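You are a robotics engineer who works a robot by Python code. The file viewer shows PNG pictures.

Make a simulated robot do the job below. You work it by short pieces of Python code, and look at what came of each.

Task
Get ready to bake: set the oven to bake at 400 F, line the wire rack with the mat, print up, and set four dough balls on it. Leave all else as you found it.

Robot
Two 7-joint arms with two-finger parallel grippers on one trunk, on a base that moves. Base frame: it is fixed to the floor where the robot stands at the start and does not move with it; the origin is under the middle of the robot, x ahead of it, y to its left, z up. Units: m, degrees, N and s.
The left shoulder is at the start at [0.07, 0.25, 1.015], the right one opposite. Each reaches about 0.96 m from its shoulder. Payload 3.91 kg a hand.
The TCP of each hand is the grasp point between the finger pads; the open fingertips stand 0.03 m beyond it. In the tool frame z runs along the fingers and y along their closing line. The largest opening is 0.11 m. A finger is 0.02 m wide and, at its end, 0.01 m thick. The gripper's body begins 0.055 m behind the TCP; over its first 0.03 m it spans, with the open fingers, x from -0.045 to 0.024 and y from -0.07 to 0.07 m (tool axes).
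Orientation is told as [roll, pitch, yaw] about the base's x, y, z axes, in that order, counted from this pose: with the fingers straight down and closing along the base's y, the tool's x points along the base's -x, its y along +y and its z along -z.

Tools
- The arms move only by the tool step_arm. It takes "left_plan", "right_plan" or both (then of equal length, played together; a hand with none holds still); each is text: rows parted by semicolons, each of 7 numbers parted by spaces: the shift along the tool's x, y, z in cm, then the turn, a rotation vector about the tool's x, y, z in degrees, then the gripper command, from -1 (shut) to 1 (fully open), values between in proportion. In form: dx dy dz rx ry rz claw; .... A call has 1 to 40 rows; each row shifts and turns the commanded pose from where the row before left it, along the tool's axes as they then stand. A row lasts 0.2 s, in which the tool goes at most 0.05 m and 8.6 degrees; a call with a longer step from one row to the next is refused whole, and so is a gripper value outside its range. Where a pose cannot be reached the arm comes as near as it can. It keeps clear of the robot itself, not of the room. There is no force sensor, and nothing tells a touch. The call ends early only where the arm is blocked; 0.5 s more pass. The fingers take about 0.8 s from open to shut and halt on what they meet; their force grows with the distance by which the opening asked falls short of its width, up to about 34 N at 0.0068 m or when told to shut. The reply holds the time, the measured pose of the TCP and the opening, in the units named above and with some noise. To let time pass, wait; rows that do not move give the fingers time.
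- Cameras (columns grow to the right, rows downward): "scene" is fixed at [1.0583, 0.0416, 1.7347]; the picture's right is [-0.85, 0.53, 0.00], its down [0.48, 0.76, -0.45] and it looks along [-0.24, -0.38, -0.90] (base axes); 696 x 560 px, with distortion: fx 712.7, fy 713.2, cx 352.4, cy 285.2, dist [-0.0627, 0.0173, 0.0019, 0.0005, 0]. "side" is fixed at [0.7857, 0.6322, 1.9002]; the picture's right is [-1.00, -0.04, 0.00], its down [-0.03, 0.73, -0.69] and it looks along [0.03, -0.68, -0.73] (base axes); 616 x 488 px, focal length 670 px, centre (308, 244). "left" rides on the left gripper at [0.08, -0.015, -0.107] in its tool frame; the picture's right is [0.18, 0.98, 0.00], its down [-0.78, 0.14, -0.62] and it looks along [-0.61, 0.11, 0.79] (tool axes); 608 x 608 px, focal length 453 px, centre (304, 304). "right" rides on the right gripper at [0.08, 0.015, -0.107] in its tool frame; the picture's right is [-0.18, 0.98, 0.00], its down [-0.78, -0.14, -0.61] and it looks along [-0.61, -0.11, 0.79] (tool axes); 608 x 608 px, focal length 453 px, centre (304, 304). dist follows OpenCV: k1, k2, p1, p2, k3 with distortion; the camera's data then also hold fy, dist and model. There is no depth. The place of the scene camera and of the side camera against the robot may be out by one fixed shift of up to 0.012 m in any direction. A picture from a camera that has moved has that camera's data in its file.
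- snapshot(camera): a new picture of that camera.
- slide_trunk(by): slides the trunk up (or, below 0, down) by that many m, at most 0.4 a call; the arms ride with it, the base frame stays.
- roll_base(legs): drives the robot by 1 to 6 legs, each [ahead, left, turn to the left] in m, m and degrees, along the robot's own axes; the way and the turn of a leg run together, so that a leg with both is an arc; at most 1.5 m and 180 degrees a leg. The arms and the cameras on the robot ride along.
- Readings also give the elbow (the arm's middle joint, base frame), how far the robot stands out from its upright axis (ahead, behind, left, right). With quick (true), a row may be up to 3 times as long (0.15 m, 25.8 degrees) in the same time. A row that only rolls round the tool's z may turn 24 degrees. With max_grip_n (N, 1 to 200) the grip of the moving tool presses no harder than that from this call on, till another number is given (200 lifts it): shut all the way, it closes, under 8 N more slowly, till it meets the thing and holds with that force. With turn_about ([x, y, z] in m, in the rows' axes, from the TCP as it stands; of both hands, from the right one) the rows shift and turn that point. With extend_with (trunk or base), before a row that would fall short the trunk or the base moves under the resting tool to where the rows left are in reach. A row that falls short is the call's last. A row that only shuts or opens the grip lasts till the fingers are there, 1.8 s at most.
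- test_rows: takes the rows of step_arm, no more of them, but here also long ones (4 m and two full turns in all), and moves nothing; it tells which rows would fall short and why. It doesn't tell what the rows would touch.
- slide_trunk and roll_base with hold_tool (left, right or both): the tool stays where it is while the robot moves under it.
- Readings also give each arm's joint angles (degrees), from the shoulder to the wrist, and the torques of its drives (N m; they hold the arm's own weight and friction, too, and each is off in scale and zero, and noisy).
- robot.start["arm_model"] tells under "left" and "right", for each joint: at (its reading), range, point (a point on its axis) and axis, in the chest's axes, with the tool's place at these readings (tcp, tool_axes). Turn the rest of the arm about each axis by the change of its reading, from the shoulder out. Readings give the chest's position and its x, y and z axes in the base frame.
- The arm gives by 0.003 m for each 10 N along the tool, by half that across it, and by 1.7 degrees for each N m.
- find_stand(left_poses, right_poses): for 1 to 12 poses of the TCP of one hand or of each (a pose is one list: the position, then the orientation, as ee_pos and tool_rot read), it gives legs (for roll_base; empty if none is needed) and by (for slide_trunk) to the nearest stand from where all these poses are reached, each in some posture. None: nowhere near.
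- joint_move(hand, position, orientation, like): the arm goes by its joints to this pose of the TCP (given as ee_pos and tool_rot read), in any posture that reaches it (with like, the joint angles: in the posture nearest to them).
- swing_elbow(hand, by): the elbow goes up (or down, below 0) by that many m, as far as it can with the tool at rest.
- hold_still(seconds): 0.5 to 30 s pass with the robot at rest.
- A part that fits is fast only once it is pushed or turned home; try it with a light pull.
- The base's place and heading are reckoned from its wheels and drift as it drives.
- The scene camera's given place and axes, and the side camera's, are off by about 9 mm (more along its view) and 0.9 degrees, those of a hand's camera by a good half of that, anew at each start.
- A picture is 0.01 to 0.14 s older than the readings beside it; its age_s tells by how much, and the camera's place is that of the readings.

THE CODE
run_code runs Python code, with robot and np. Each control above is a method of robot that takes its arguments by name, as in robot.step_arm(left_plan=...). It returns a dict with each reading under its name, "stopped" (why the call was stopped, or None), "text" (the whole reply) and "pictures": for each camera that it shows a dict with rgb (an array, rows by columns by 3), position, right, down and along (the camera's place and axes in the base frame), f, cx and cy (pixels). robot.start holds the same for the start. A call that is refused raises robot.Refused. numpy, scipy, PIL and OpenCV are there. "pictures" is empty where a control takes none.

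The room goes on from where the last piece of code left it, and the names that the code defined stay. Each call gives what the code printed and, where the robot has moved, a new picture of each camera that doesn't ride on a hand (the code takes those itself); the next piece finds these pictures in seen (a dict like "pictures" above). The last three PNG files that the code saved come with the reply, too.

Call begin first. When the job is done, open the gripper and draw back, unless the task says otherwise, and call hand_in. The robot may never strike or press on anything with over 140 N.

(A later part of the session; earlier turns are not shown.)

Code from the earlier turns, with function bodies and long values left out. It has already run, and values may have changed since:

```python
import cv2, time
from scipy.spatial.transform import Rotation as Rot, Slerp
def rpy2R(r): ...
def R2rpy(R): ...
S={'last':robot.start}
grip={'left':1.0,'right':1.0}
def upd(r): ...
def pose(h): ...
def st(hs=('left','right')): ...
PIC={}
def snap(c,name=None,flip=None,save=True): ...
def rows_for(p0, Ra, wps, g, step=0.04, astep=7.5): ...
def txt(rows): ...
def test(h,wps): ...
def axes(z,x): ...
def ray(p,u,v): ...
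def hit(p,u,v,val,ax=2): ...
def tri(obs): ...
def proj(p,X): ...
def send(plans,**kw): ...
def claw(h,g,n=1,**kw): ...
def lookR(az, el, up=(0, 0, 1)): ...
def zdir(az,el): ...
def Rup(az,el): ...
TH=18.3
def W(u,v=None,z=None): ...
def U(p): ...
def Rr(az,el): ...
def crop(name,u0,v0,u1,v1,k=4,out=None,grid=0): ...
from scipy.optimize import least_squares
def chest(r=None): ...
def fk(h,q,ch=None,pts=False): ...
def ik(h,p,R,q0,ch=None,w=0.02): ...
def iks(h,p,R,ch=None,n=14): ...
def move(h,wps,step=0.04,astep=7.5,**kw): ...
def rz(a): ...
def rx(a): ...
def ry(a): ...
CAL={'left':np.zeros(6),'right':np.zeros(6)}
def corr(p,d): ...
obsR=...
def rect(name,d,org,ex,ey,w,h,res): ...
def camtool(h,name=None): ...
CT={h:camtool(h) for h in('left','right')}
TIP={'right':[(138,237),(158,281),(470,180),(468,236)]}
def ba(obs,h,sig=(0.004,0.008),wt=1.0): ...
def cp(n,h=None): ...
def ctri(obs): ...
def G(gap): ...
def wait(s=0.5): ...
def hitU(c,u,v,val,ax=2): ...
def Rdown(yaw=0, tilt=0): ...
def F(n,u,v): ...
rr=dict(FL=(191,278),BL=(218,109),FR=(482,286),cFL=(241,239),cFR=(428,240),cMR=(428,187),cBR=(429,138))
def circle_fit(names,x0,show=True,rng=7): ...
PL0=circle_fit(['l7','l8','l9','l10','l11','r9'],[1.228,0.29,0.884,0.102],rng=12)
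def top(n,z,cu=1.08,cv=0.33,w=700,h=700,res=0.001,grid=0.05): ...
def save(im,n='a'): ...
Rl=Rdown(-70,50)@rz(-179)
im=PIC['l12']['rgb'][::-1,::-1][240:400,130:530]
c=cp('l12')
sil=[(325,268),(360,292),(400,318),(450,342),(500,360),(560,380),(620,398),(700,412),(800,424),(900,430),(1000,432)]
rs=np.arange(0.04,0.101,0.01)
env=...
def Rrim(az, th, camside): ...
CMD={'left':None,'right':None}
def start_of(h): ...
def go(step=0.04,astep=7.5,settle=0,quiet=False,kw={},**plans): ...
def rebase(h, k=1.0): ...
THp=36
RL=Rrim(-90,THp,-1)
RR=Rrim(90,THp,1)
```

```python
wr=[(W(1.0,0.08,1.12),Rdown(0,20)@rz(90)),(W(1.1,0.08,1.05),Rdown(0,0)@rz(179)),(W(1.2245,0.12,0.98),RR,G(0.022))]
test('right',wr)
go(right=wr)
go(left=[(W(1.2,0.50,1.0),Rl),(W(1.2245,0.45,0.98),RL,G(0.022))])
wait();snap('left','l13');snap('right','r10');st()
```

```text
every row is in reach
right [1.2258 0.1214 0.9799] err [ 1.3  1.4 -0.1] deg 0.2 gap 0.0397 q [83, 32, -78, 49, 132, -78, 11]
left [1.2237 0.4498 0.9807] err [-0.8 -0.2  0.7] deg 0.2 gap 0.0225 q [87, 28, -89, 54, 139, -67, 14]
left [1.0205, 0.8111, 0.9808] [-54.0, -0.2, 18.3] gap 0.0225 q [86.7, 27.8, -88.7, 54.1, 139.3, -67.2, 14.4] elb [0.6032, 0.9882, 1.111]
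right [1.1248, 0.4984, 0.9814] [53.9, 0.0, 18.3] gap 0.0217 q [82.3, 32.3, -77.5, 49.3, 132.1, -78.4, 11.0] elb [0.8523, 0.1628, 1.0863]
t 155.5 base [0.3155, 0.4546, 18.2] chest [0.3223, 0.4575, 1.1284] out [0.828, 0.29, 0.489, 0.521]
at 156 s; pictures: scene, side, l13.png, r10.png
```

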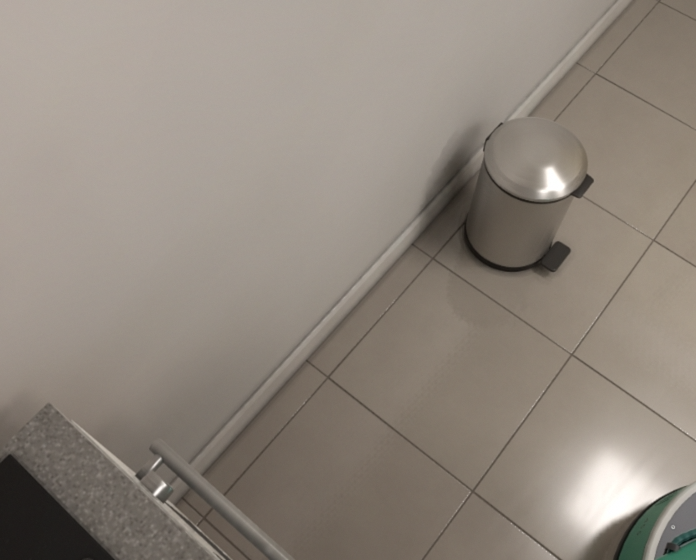

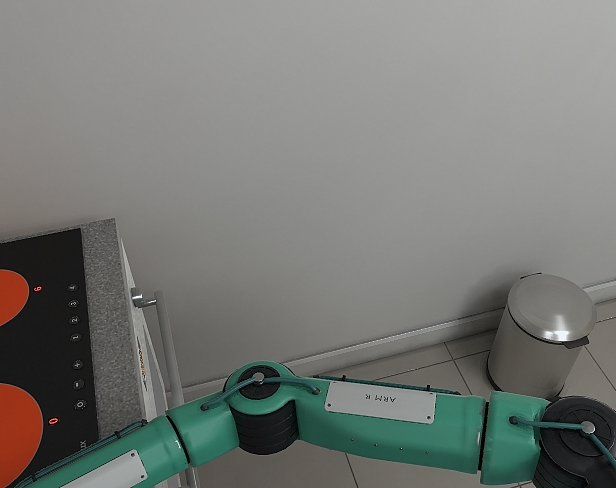

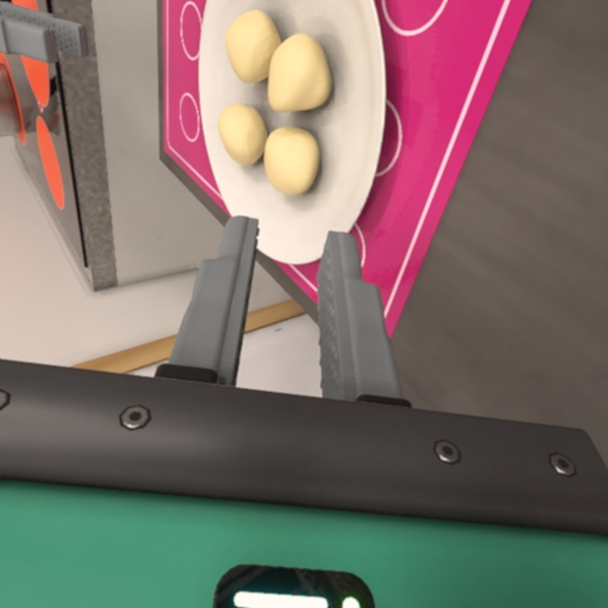

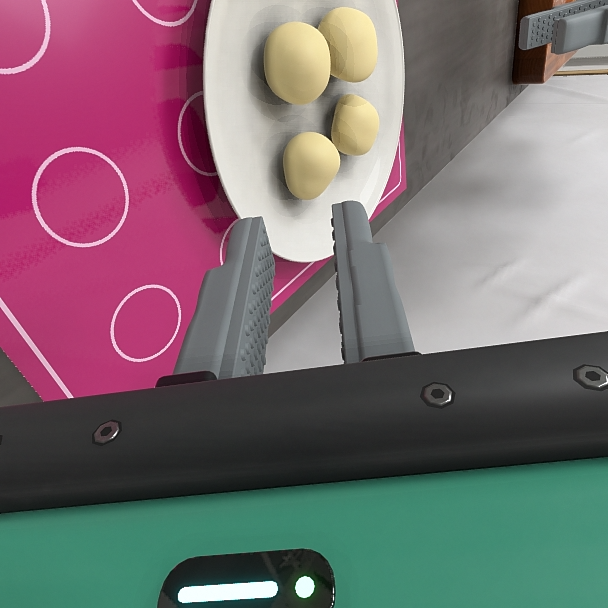

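```python
PL=circle_fit(['l13','r10'],PL0,rng=8)
def rim_tcp(side,c,s_in,z_out,g,th=THp):
    # side +1: left hand (at +v). lower finger's inner tip at radius s_in, its outer tip at height z_out
    t=np.radians(th);zd=np.array([-np.cos(t),-np.sin(t)]);n=np.array([np.sin(t),-np.cos(t)])
    inner=np.array([s_in,z_out+0.01*np.cos(t)]);T=inner-0.03*zd-g/2*n
    return W(c[0],c[1]+side*T[0],T[1])
go(left=[(rim_tcp(1,PL,0.115,0.92,0.022),RL),(rim_tcp(1,PL,0.112,0.872,0.022),RL)],right=[(rim_tcp(-1,PL,0.115,0.92,0.022),RR),(rim_tcp(-1,PL,0.112,0.872,0.022),RR)],step=0.015)
wait();snap('left','l14');snap('right','r11')
circle_fit(['l13','l14'],PL,rng=8);circle_fit(['r10','r11'],PL,rng=8);PLb=circle_fit(['l13','l14','r10','r11'],PL,rng=8)
print(U(pose('left')[0]),U(pose('right')[0]))
```

```text
circle [1.2267 0.2802 0.8791 0.1001] n 70 med 1.2969041407072677
left [1.2242 0.4082 0.905 ] err [-2.6 -1.8 -1.6] deg 0.2 gap 0.0225 q [80, 23, -88, 51, 137, -63, 11]
right [1.2295 0.1498 0.9048] err [ 2.8 -0.5 -1.8] deg 0.1 gap 0.0217 q [76, 28, -76, 46, 130, -74, 7]
circle [1.2277 0.2819 0.8808 0.1002] n 69 med 0.3255926274243941
circle [1.2231 0.2714 0.8855 0.0947] n 68 med 0.7361792112652048
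circle [1.2272 0.2817 0.8804 0.0999] n 137 med 0.904349103597994
[1.224  0.4085 0.9049] [1.2293 0.1495 0.9049]
at 158 s; pictures: scene, side, l14.png, r11.png
```

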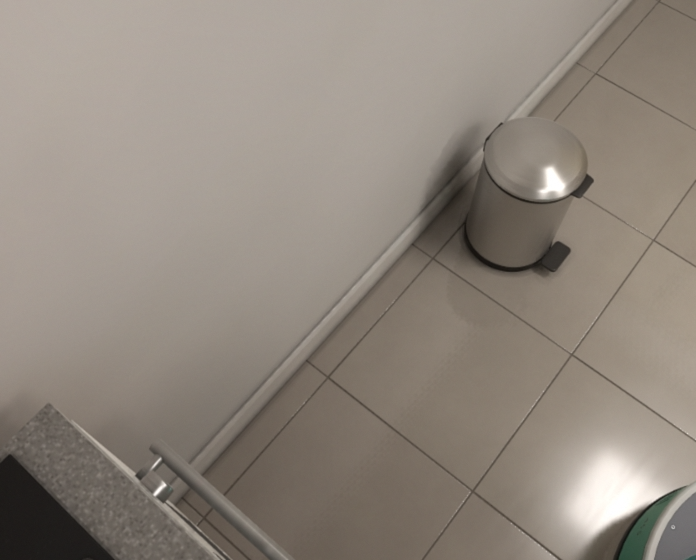

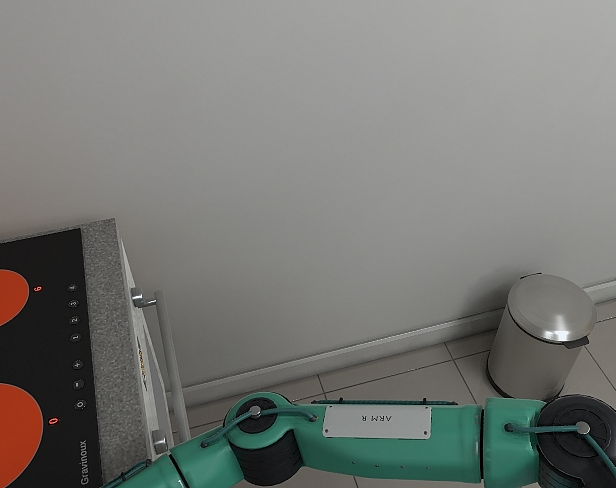

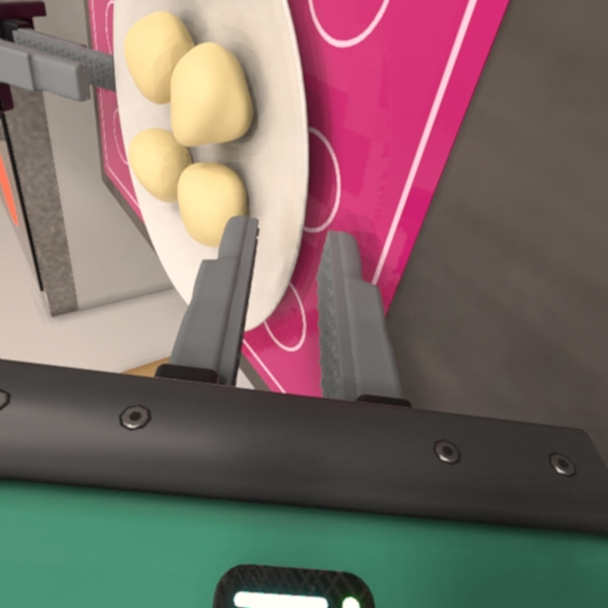

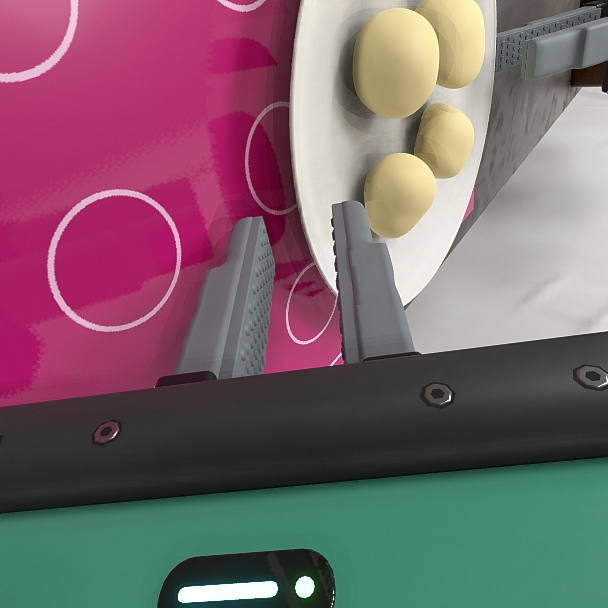

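```python
def ring(n,c0,z=0.862,r=0.0215):
    # centre of a printed ring in picture n, refined; returns pixel of centre
    c=cp(n);c0=np.array(c0,float)
    for it in range(2):
        im=top(n,z,c0[0],c0[1],160,160,0.0004,0)[...,1].astype('f4')
        yy,xx=np.mgrid[:160,:160];rr=np.hypot(xx-80,yy-80)*0.0004
        k=np.exp(-((rr-r)/0.0012)**2);k-=k.mean()
        cc=cv2.filter2D(im-cv2.GaussianBlur(im,(0,0),6),-1,k.astype('f4'),borderType=cv2.BORDER_CONSTANT)
        y,x=np.unravel_index(cc.argmax(),cc.shape);c0=c0+np.array([-(y-80),-(x-80)])*0.0004
    return c0,proj(c,W(c0[0],c0[1],z))
for n,c0 in [('r9',(1.212,0.127)),('r10',(1.212,0.127)),('r11',(1.212,0.127)),('r10',(1.284,0.125)),('r9',(1.284,0.125))]:
    print(n,*ring(n,c0))
print(ctri([('r10',*ring('r10',(1.212,0.127))[1]),('r11',*ring('r11',(1.212,0.127))[1])]))
save(np.hstack([top('r10',0.862,1.22,0.2,500,500,0.0006),top('r11',0.862,1.22,0.2,500,500,0.0006)]))
save(np.hstack([top('l13',0.862,1.22,0.35,500,500,0.0006),top('l14',0.862,1.22,0.35,500,500,0.0006)]),'b')
```

```text
r9 [1.212 0.125] [429.2793 186.6568]
r10 [1.2152 0.1222] [ 88.129  199.1727]
r11 [1.216  0.1254] [127.4656 263.6274]
r10 [1.2828 0.1194] [145.3495 321.0285]
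r9 [1.2844 0.1258] [428.6996 136.1347]
(array([1.2143, 0.1225, 0.865 ]), [0.0015, 0.0015])
at 158 s; pictures: a.png, b.png
```

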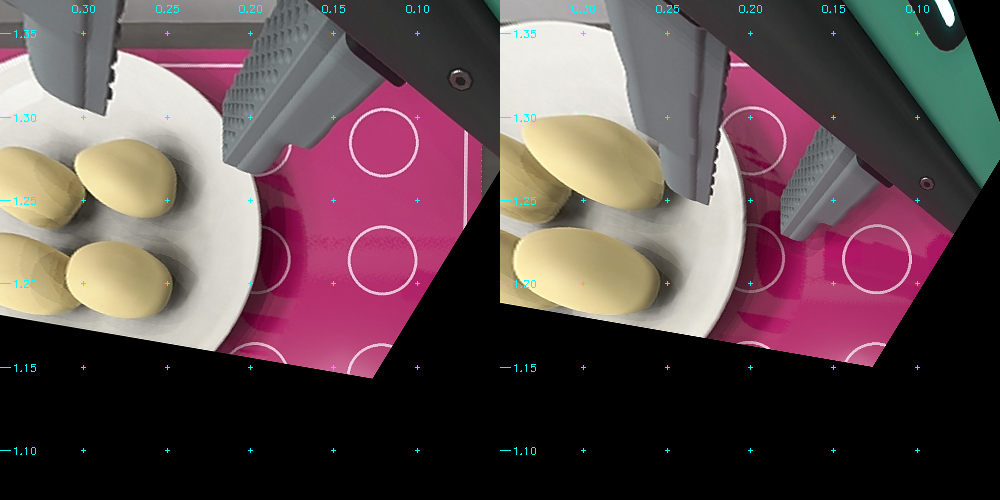

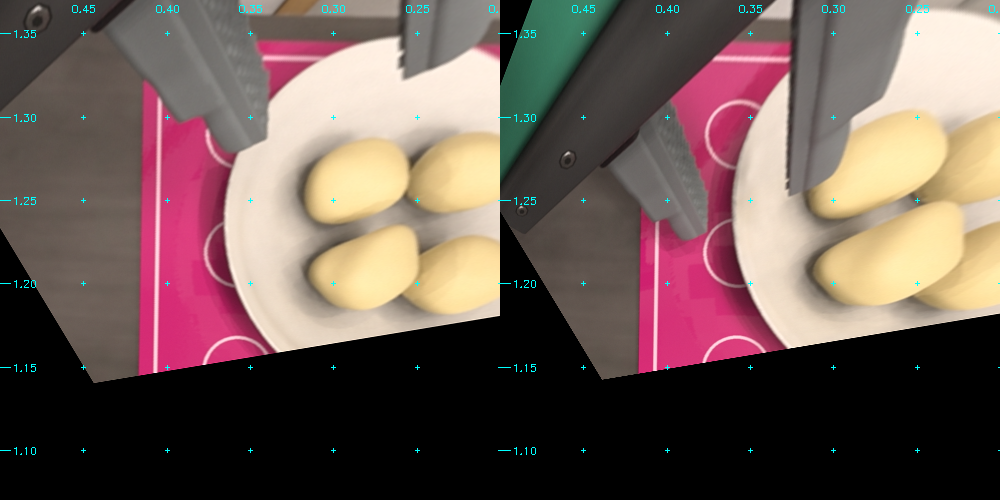

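```python
o2=dict(obsR)
o2['MR']=[('r10',*proj(cp('r10'),W(1.214,0.1208,0.862))),('r11',*proj(cp('r11'),W(1.2146,0.1238,0.862)))]*3
def ba2(obs,h,zfix={},wt=1.0):
    names=list(obs);X0=np.array([tri(obs[n])[0] for n in names])
    tips=[np.array([x,y,0.03]) for y in(-0.0551,0.0551) for x in (0.01,-0.01)]
    def f(x):
        d=x[:6];X=x[6:].reshape(-1,3);res=[];cc={}
        for n,Xi in zip(names,X):
            for pn,u,v in obs[n]:
                if pn not in cc: cc[pn]=corr(PIC[pn],d)
                res+=list(proj(cc[pn],Xi)-[u,v])
            if n in zfix: res.append((Xi[2]-zfix[n])/0.0002)
        c=corr(CT[h],d)
        for t,o in zip(tips,TIP[h]): res+=list(wt*(proj(c,t)-o))
        return np.r_[res,d[:3]/0.004,d[3:]/0.006]
    s=least_squares(f,np.r_[np.zeros(6),X0.ravel()],x_scale=0.01)
    res=f(s.x)[:-6]
    print('d mm',s.x[:3]*1000,'deg',np.degrees(s.x[3:6]),'rms',np.sqrt(np.mean(res**2)),'max',np.abs(res).max(),'tips',res[-8:].round(1))
    return s.x[:6],dict(zip(names,s.x[6:].reshape(-1,3)))
for k in rr: o2['m'+k]=[('r9',*rr[k])]*2
o2={k:v for k,v in o2.items() if not k.startswith('m')}
d,X=ba2(o2,'right',{'MR':0.862});print(U(X['MR']))
old=CAL['right'];CAL['right']=d
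for k in rr: print(k,hitU(cp('r9'),*rr[k],0.862))
circle_fit(['r10','r11'],PL,rng=8);PL=circle_fit(['l13','l14','r10','r11'],PL,rng=8)
```

```text
d mm [2.4511 3.5481 2.5424] deg [-0.1069 -0.6881  0.0427] rms 1.3431582675892937 max 4.100363756779387 tips [ 2.  -1.1  4.1  2.   2.1 -1.3  1.9 -1.6]
[1.2141 0.1226 0.862 ]
FL [1.0882 0.4154 0.862 ]
BL [1.3422 0.4129 0.862 ]
FR [1.0845 0.066  0.862 ]
cFL [1.1419 0.3559 0.862 ]
cFR [1.141 0.125 0.862]
cMR [1.2118 0.1248 0.862 ]
cBR [1.282  0.1234 0.862 ]
circle [1.2226 0.2726 0.8853 0.0958] n 67 med 0.7215925781626948
circle [1.2269 0.2818 0.8806 0.1   ] n 136 med 0.8320527521854515
at 158 s; pictures: none, as the robot has not moved
```

```python
rebase('left',0.7);rebase('right',0.7)
def both(c,sL,zL,sR,zR,g,dz=0,gcmd=None):
    gc=G(g) if gcmd is None else gcmd
    return (rim_tcp(1,c,sL,zL+dz,g),RL,gc),(rim_tcp(-1,c,sR,zR+dz,g),RR,gc)
def go2(seq,**k): return go(left=[s[0] for s in seq],right=[s[1] for s in seq],**k)
go2([both(PL,0.11,0.865,0.11,0.866,0.022)],step=0.005,settle=1)
go2([both(PL,0.094,0.865,0.095,0.866,0.022)],step=0.004,settle=1)
snap('left','l15');snap('right','r12')
print(S['last']['left_joint torques'],S['last']['right_joint torques'])
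```

```text
left [1.2282 0.4095 0.9011] err [ 1.2 -0.1  1.5] deg 0.2 gap 0.0225 q [80, 22, -88, 49, 137, -64, 10]
right [1.2266 0.1534 0.9003] err [-0.3 -0.6 -0.3] deg 0.1 gap 0.0217 q [75, 28, -76, 47, 130, -74, 7]
left [1.2276 0.3926 0.8997] err [ 0.6 -1.   0.1] deg 0.2 gap 0.0225 q [80, 21, -89, 49, 138, -62, 11]
right [1.2262 0.1681 0.9007] err [-0.7 -0.9  0.1] deg 0.1 gap 0.0217 q [75, 27, -76, 48, 129, -72, 8]
[31.61, -0.84, 11.31, -0.18, 0.76, 0.42, 0.47] [32.24, 1.76, 8.01, 2.31, 0.75, 0.15, 0.08]
at 160 s; pictures: scene, side, l15.png, r12.png
```

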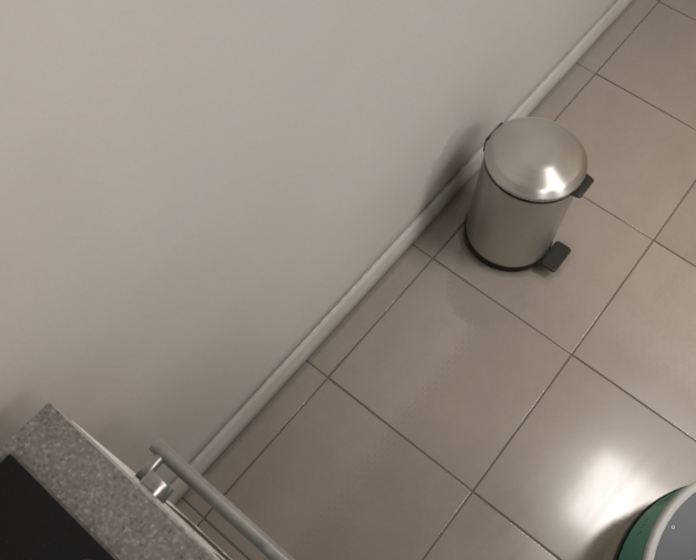

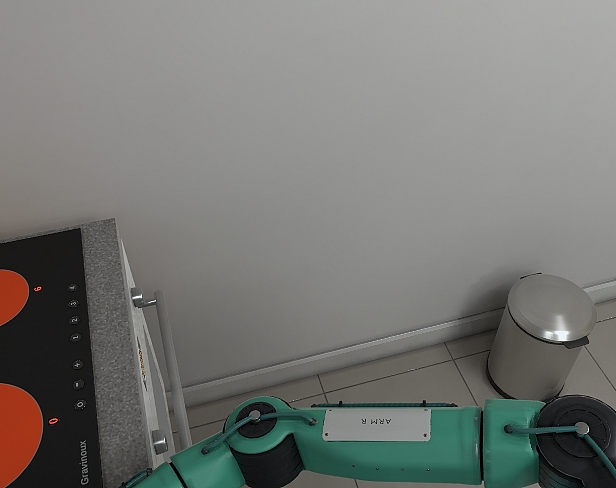

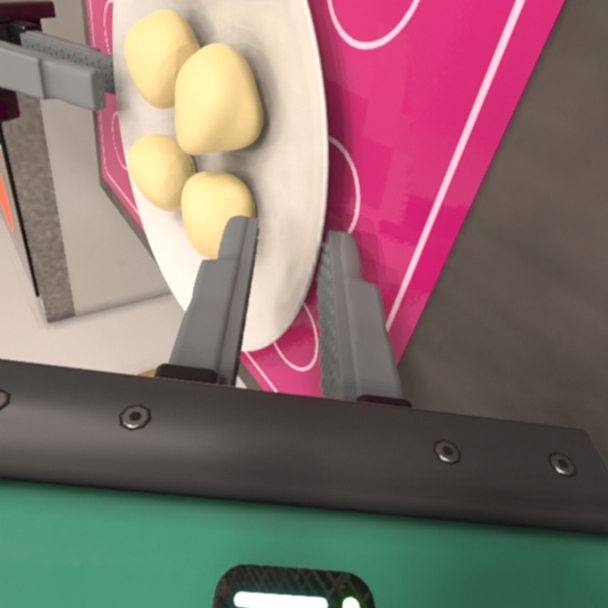

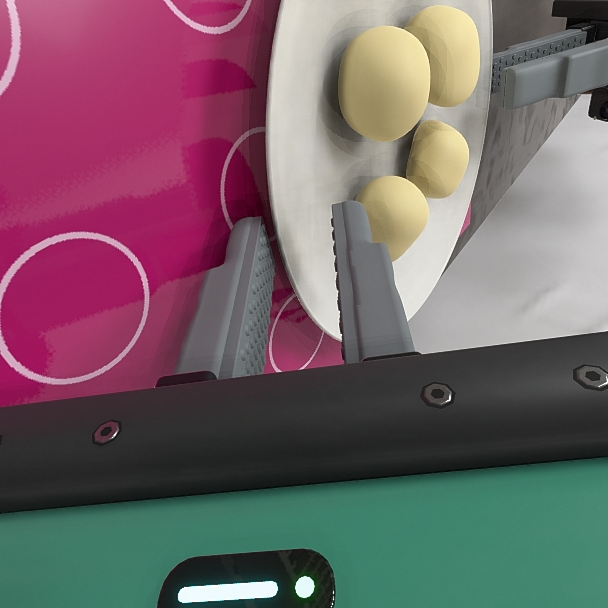

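```python
go2([both(PL,0.0875,0.8625,0.088,0.8635,0.022)],step=0.003,settle=1)
print(S['last']['left_joint torques'],S['last']['right_joint torques'])
snap('left','l16');snap('right','r13')
go2([both(PL,0.0875,0.8635,0.088,0.8645,0.022,gcmd=G(0.022))],step=0.003,quiet=True)
go2([both(PL,0.0875,0.8635,0.088,0.8645,0.017),both(PL,0.0875,0.8635,0.088,0.8645,0.017),both(PL,0.0875,0.8645,0.088,0.8655,0.012)],step=0.005,settle=2)
print(S['last']['left_joint torques'],S['last']['right_joint torques'])
snap('left','l17');snap('right','r14')
save(np.hstack([PIC['l16']['rgb'],PIC['r13']['rgb']]))
save(np.hstack([PIC['l17']['rgb'],PIC['r14']['rgb']]),'b')
```

```text
left [1.2279 0.3881 0.8984] err [0.9 1.  1.3] deg 0.2 gap 0.0225 q [80, 20, -89, 48, 138, -62, 11]
right [1.2261 0.176  0.899 ] err [-0.9  0.1  0.9] deg 0.1 gap 0.0217 q [75, 27, -76, 48, 129, -72, 8]
[31.43, -1.19, 10.94, -0.46, 0.86, 0.31, 0.42] [32.81, 1.97, 7.83, 2.12, 0.72, 0.19, 0.14]
left [1.2291 0.3901 0.8977] err [2.2 0.1 2.6] deg 0.0 gap 0.0124 q [80, 20, -89, 49, 138, -62, 11]
right [1.2277 0.172  0.8959] err [ 0.8 -1.  -0.2] deg 0.2 gap 0.0126 q [76, 27, -78, 48, 131, -71, 7]
[32.78, -1.56, 13.02, 0.33, 1.21, 0.33, 0.23] [33.09, 1.22, 9.14, 2.65, 1.19, 0.08, 0.1]
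at 164 s; pictures: scene, side, r14.png, a.png, b.png
```

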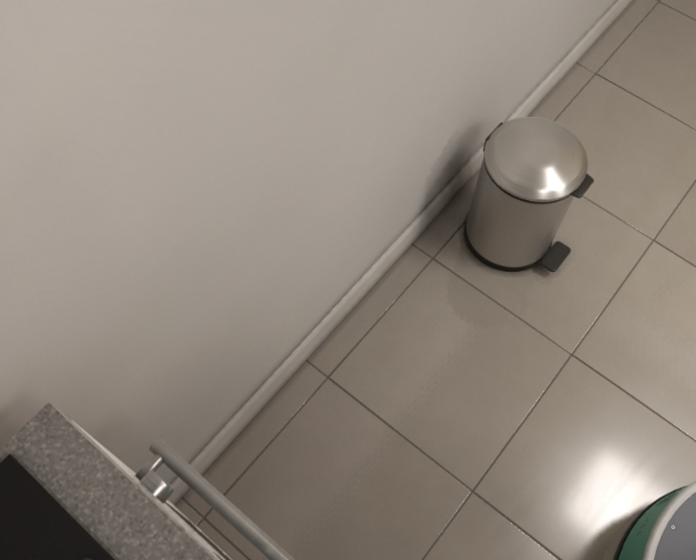

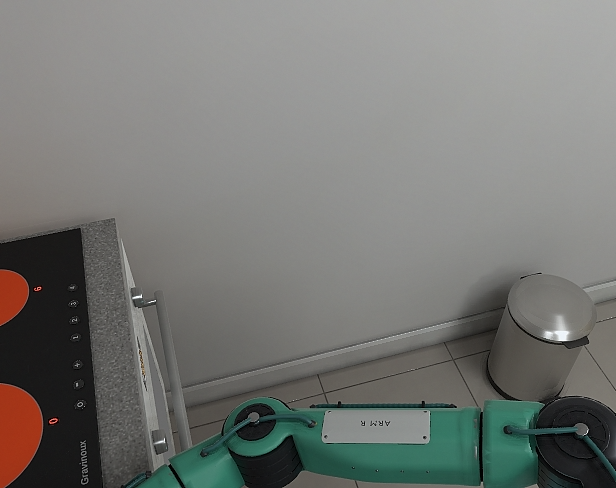

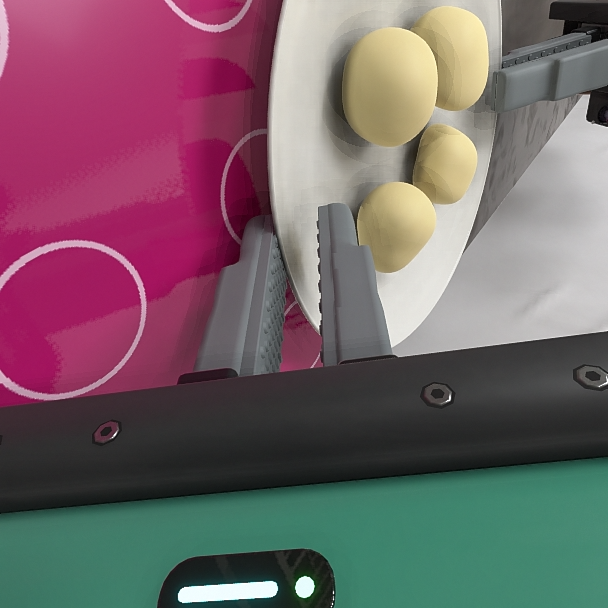

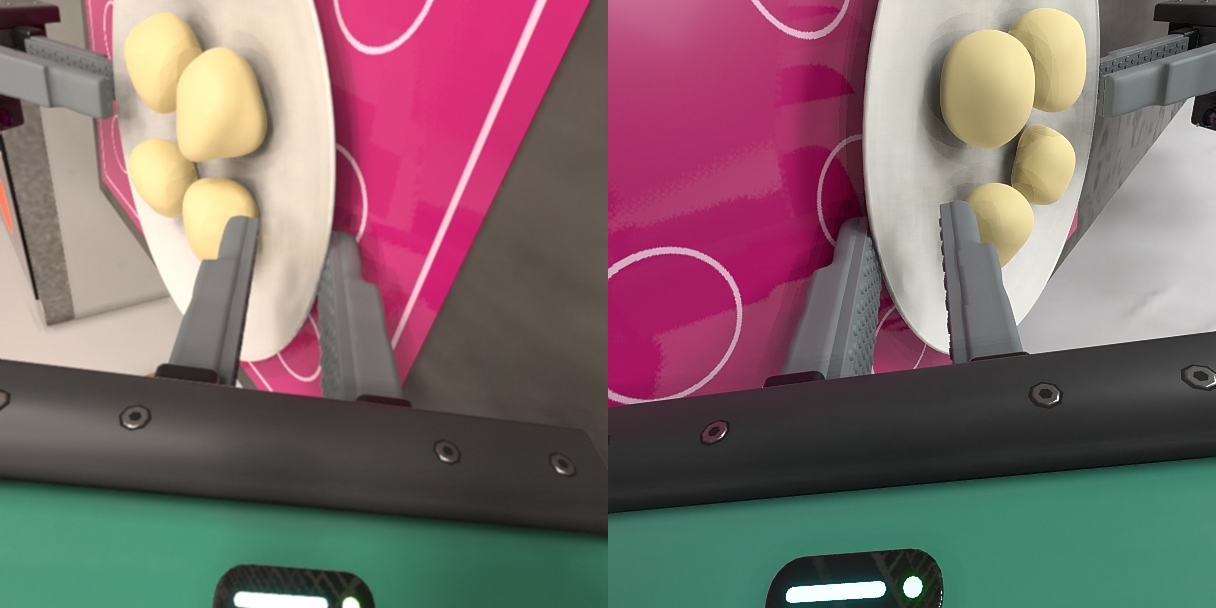

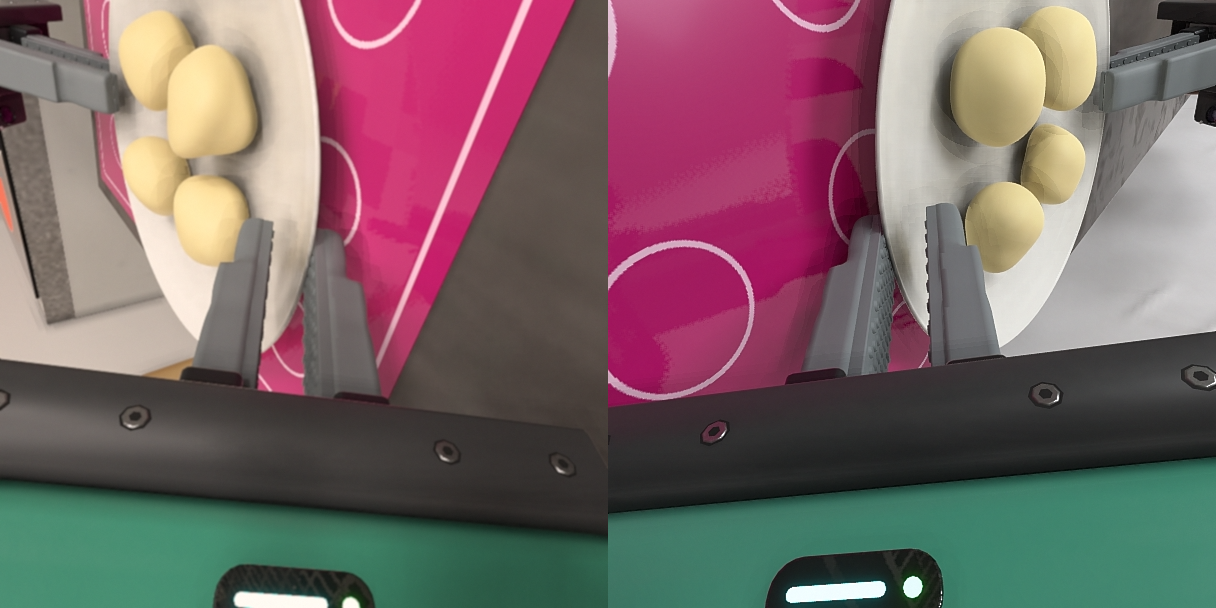

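```python
r=send({'left':[[0]*6+[-1]],'right':[[0]*6+[-1]]},max_grip_n=25);wait()
for h in('left','right'): print(h,U(pose(h)[0]),S['last'][h+'_finger_gap'],S['last'][h+'_joint torques'])
def shift(hs,d,**k): return go(**{h:[(CMD[h][0]+W(d),CMD[h][1])] for h in hs},**k)
LR=('left','right')
shift(LR,[0,0,0.02],step=0.004,settle=1)
for h in LR: print(S['last'][h+'_joint torques'])
snap('left','l18',save=False);snap('right','r15',save=False)
save(np.hstack([PIC['l18']['rgb'],PIC['r15']['rgb']]),'b')
```

```text
left [1.2284 0.391  0.8975] 0.0041 [33.24, -4.44, 13.26, 1.21, 1.61, 0.17, 0.18]
right [1.2261 0.1706 0.896 ] 0.004 [33.49, -0.09, 8.6, 3.09, 1.08, 0.29, 0.18]
left [1.2291 0.3907 0.9162] err [2.1 0.7 1.1] deg 0.5 gap 0.0041 q [81, 21, -89, 49, 138, -62, 12]
right [1.2265 0.1716 0.9148] err [-0.4 -1.5 -1.3] deg 0.3 gap 0.004 q [77, 28, -78, 49, 130, -72, 9]
[33.79, -2.03, 11.88, 1.39, 1.4, 0.47, 0.36]
[34.19, -1.08, 9.22, 3.47, 1.49, 0.16, 0.15]
at 167 s; pictures: scene, side, b.png
```

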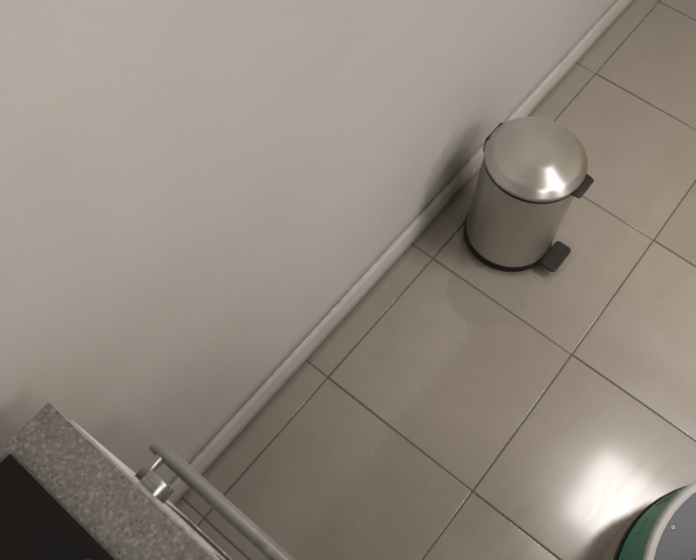

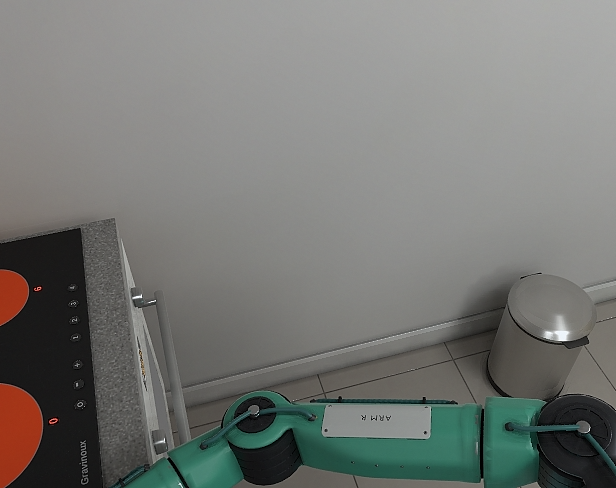

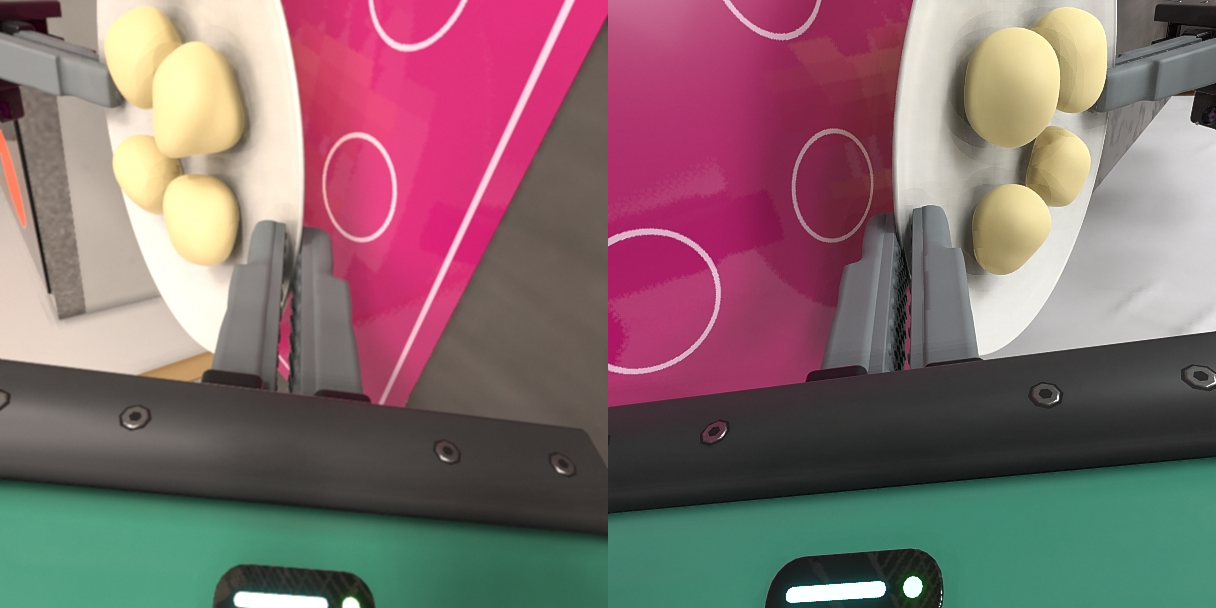

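```python
test('right',[(CMD['right'][0]+W(0,0.19,0),RR),(CMD['right'][0]+W(0,0.28,-0.02),RR)])
test('left',[(CMD['left'][0]+W(0,0.19,0),RL),(CMD['left'][0]+W(0,0.19,-0.02),RL)])
shift(LR,[0,0.19,0],step=0.008,settle=1)
for h in LR: print(S['last'][h+'_joint torques'])
snap('left','l19',save=False);snap('right','r16',save=False)
save(np.hstack([PIC['l19']['rgb'],PIC['r16']['rgb']]),'b')
x=circle_fit(['l19','r16'],[1.227,0.472,0.903,0.1],rng=10)
```

```text
every row is in reach
every row is in reach
left [1.2282 0.583  0.9177] err [1.2 3.  2.6] deg 0.6 gap 0.0042 q [80, 33, -85, 44, 139, -78, 1]
right [1.2247 0.3638 0.918 ] err [-2.3  0.7  1.9] deg 0.4 gap 0.0038 q [78, 11, -80, 46, 127, -62, 18]
[32.45, -2.33, 11.67, 1.19, 1.64, -0.05, 0.23]
[35.48, -3.25, 8.77, 4.11, 1.55, 0.64, 0.21]
circle [1.2279 0.4733 0.9063 0.0989] n 68 med 1.1045674889115997
at 172 s; pictures: scene, side, b.png
```

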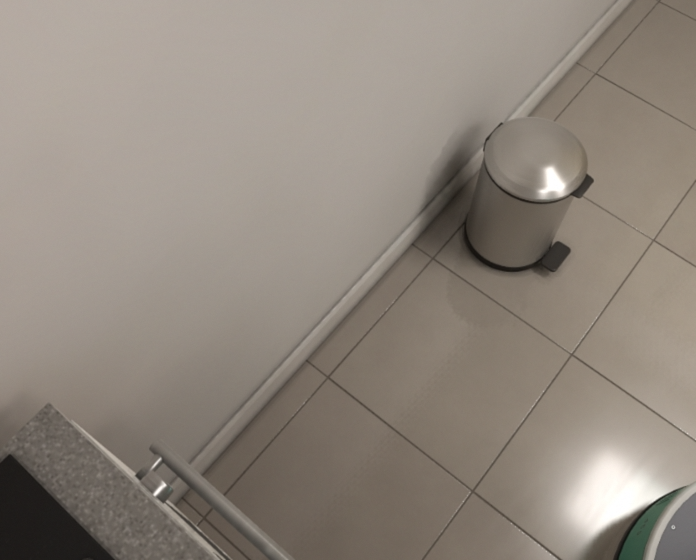

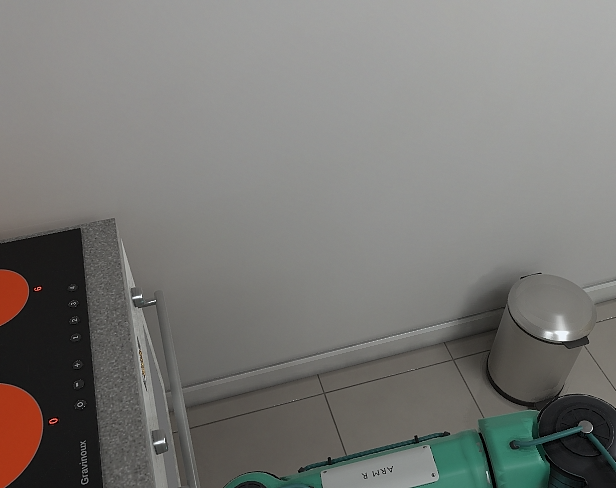

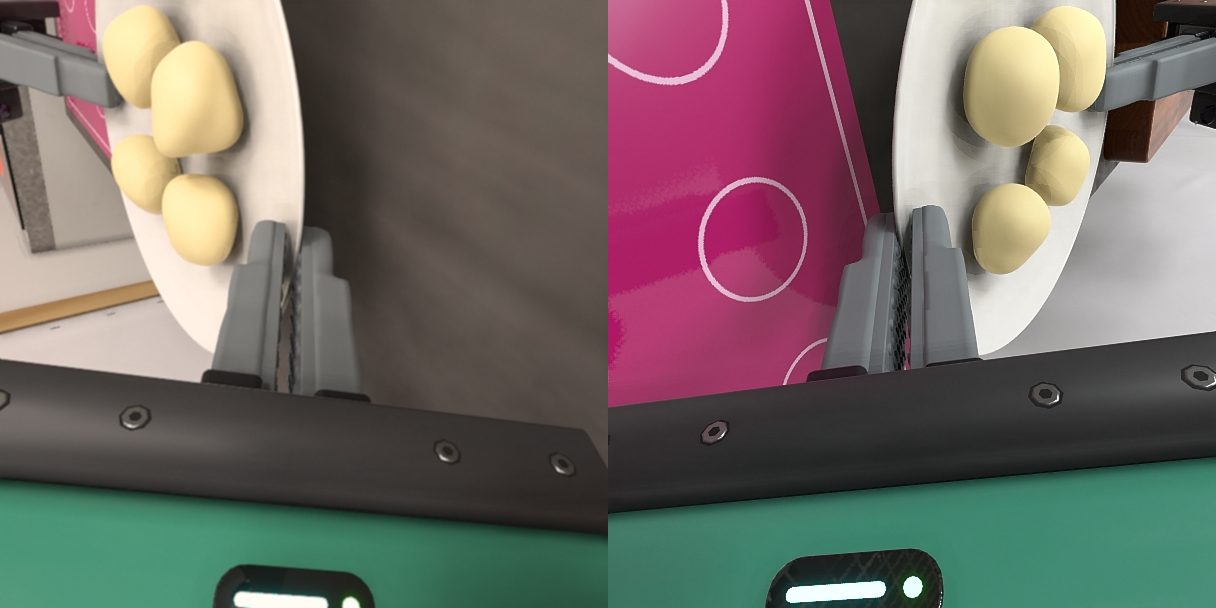

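```python
shift(LR,[0,0,-0.02],step=0.004)
shift(LR,[0,0,-0.006],step=0.002,settle=1)
for h in LR: print(S['last'][h+'_joint torques'])
snap('left','l20',save=False);snap('right','r17',save=False)
x=circle_fit(['l20','r17'],[1.227,0.472,0.88,0.1],rng=10)
save(np.hstack([PIC['l20']['rgb'],PIC['r17']['rgb']]),'b')
```

```text
left [1.2273 0.5832 0.8984] err [0.4 3.2 3.3] deg 0.7 gap 0.0042 q [79, 32, -87, 42, 141, -77, -1]
right [1.2275 0.3641 0.8987] err [0.6 1.1 2.6] deg 0.5 gap 0.0038 q [76, 10, -80, 43, 126, -62, 16]
left [1.2287 0.5831 0.8925] err [1.8 3.1 3.4] deg 0.5 gap 0.0042 q [78, 32, -86, 41, 141, -77, -2]
right [1.2265 0.3629 0.8915] err [-0.4 -0.1  1.4] deg 0.3 gap 0.0038 q [76, 10, -79, 44, 126, -61, 16]
[32.21, -2.25, 12.14, 1.34, 1.55, -0.02, 0.27]
[34.78, -3.06, 8.56, 3.66, 1.36, 0.4, 0.13]
circle [1.2279 0.4729 0.8814 0.0986] n 65 med 0.9168651724250874
at 175 s; pictures: scene, side, b.png
```

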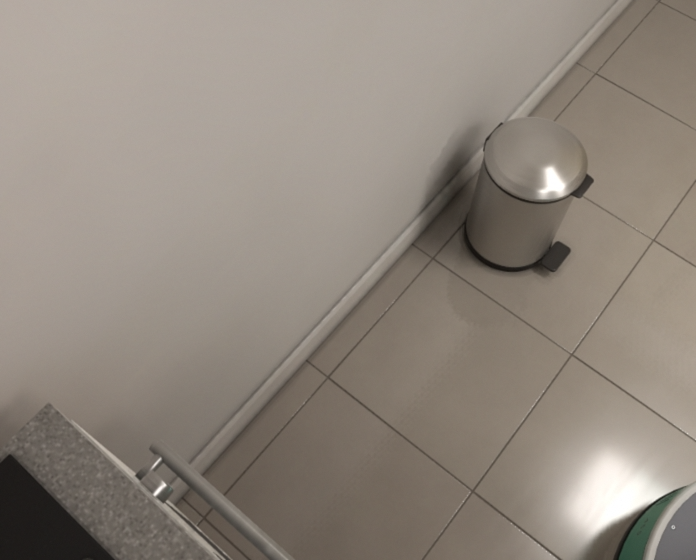

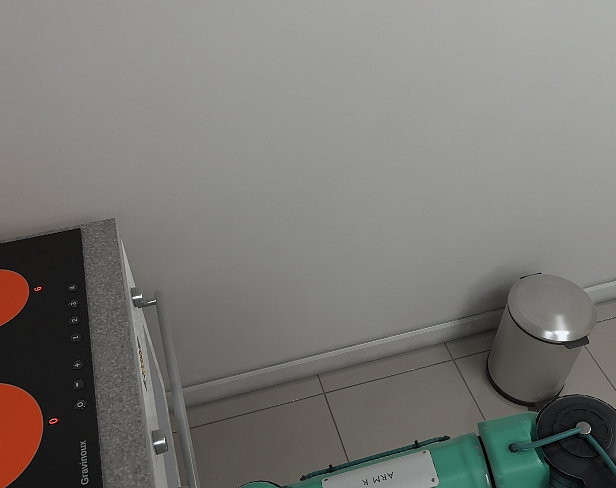

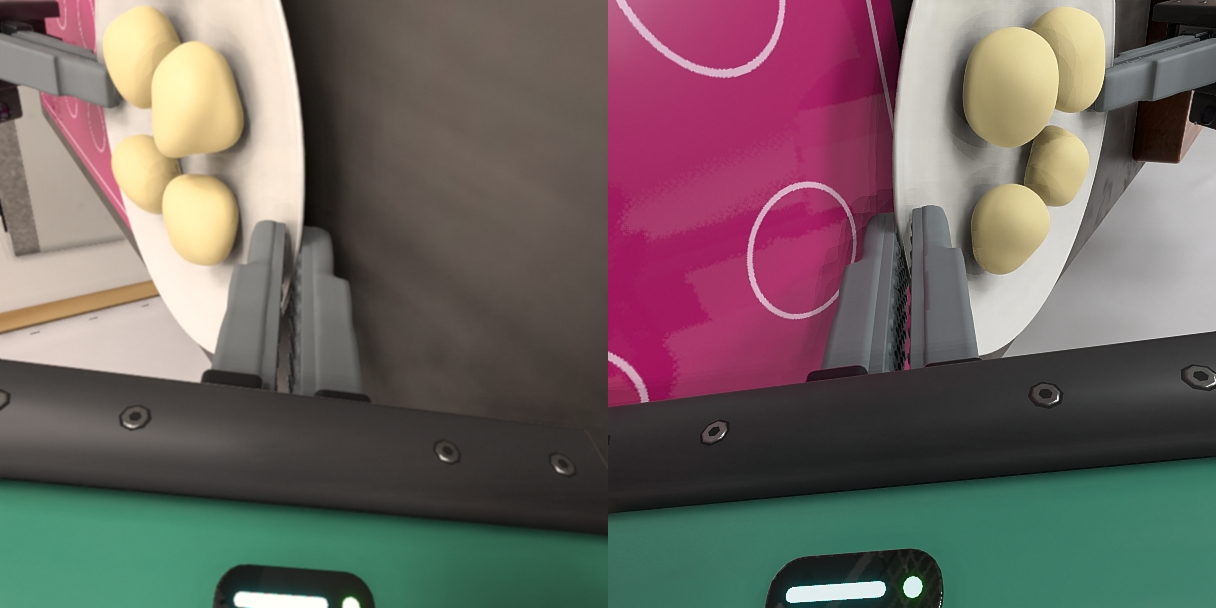

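```python
shift(LR,[0,0,-0.001],step=0.002)
r=send({'left':[[0]*6+[G(0.011)]],'right':[[0]*6+[G(0.011)]]});wait()
for h in LR: print(h,U(pose(h)[0]),S['last'][h+'_finger_gap'],S['last'][h+'_joint torques'])
p=CMD['left'][0]
go(left=[(p-RL[:,2]*0.012+W(0,0.002,0),RL),(p-RL[:,2]*0.022+W(0,0.002,0),RL),(p-RL[:,2]*0.024+W(0,0.003,0.01),RL)],step=0.004)
snap('left','l21',save=False)
go(left=[(p-RL[:,2]*0.024+W(0,0.003,0.09),RL)],step=0.015);wait()
snap('left','l22',save=False);snap('right','r18',save=False)
save(np.hstack([PIC['l22']['rgb'],PIC['r18']['rgb']]),'b')
x=circle_fit(['l22','r18'],[1.227,0.472,0.88,0.1],rng=10)
```

```text
left [1.2291 0.5829 0.8923] err [2.1 2.8 4.2] deg 0.5 gap 0.0042 q [78, 32, -86, 41, 141, -77, -2]
right [1.2264 0.3631 0.8914] err [-0.5  0.   2.3] deg 0.5 gap 0.0038 q [76, 10, -79, 43, 126, -62, 15]
left [1.2283 0.5814 0.8907] 0.0109 [28.39, -1.0, 9.57, 0.02, 0.7, 0.0, 0.32]
right [1.2247 0.3648 0.8921] 0.0104 [31.28, 0.04, 6.49, 1.75, 0.18, 0.18, 0.08]
left [1.2288 0.6028 0.9131] err [1.9 0.4 0.9] deg 0.2 gap 0.0109 q [80, 33, -86, 40, 140, -80, -2]
left [1.2286 0.6037 0.993 ] err [1.6 1.2 0.8] deg 0.2 gap 0.0109 q [86, 35, -84, 44, 139, -82, 5]
circle [1.227  0.4731 0.8795 0.0997] n 72 med 0.8543197006738847
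at 181 s; pictures: scene, side, b.png
```

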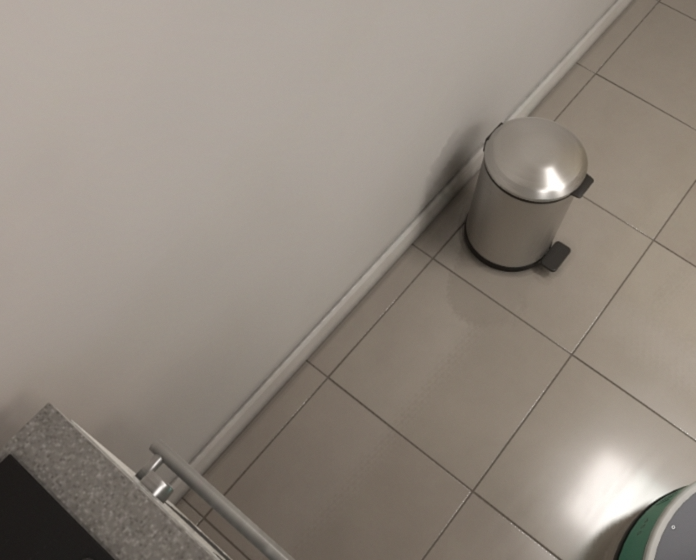

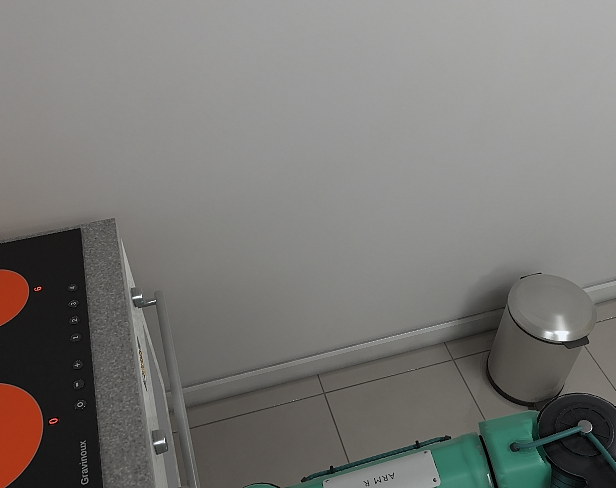

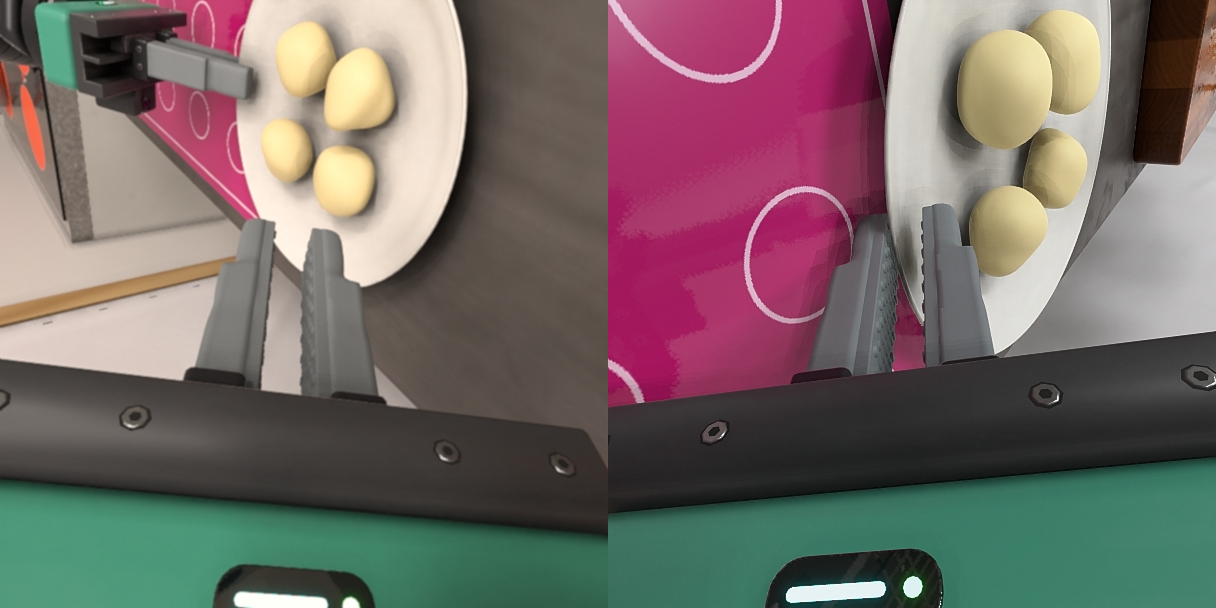

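```python
go(left=[(W(1.15,0.66,1.06),Rrim(-70,50,-1))])
claw('right',-1,max_grip_n=25)
shift(['right'],[0,0,0.005],step=0.002,settle=1)
shift(['right'],[0,0.03,0],step=0.005,settle=1)
snap('left','l23',save=False);snap('right','r19',save=False)
save(np.hstack([PIC['l23']['rgb'],PIC['r19']['rgb']]),'b')
x=circle_fit(['l23','r19'],[1.227,0.503,0.882,0.1],rng=10)
```

```text
left [1.1493 0.6588 1.0616] err [-0.7 -1.2  1.6] deg 0.3 gap 0.0109 q [98, 55, -92, 79, 123, -68, 39]
right gap 0.0039
right [1.2265 0.3654 0.8952] err [-0.5  2.4  1.1] deg 0.1 gap 0.0038 q [76, 10, -79, 43, 126, -62, 16]
right [1.2261 0.3948 0.8958] err [-0.9  1.8  1.7] deg 0.1 gap 0.0038 q [76, 6, -79, 40, 125, -61, 16]
circle [1.2335 0.5032 0.8784 0.1015] n 68 med 1.0591814661842687
at 187 s; pictures: scene, side, b.png
```

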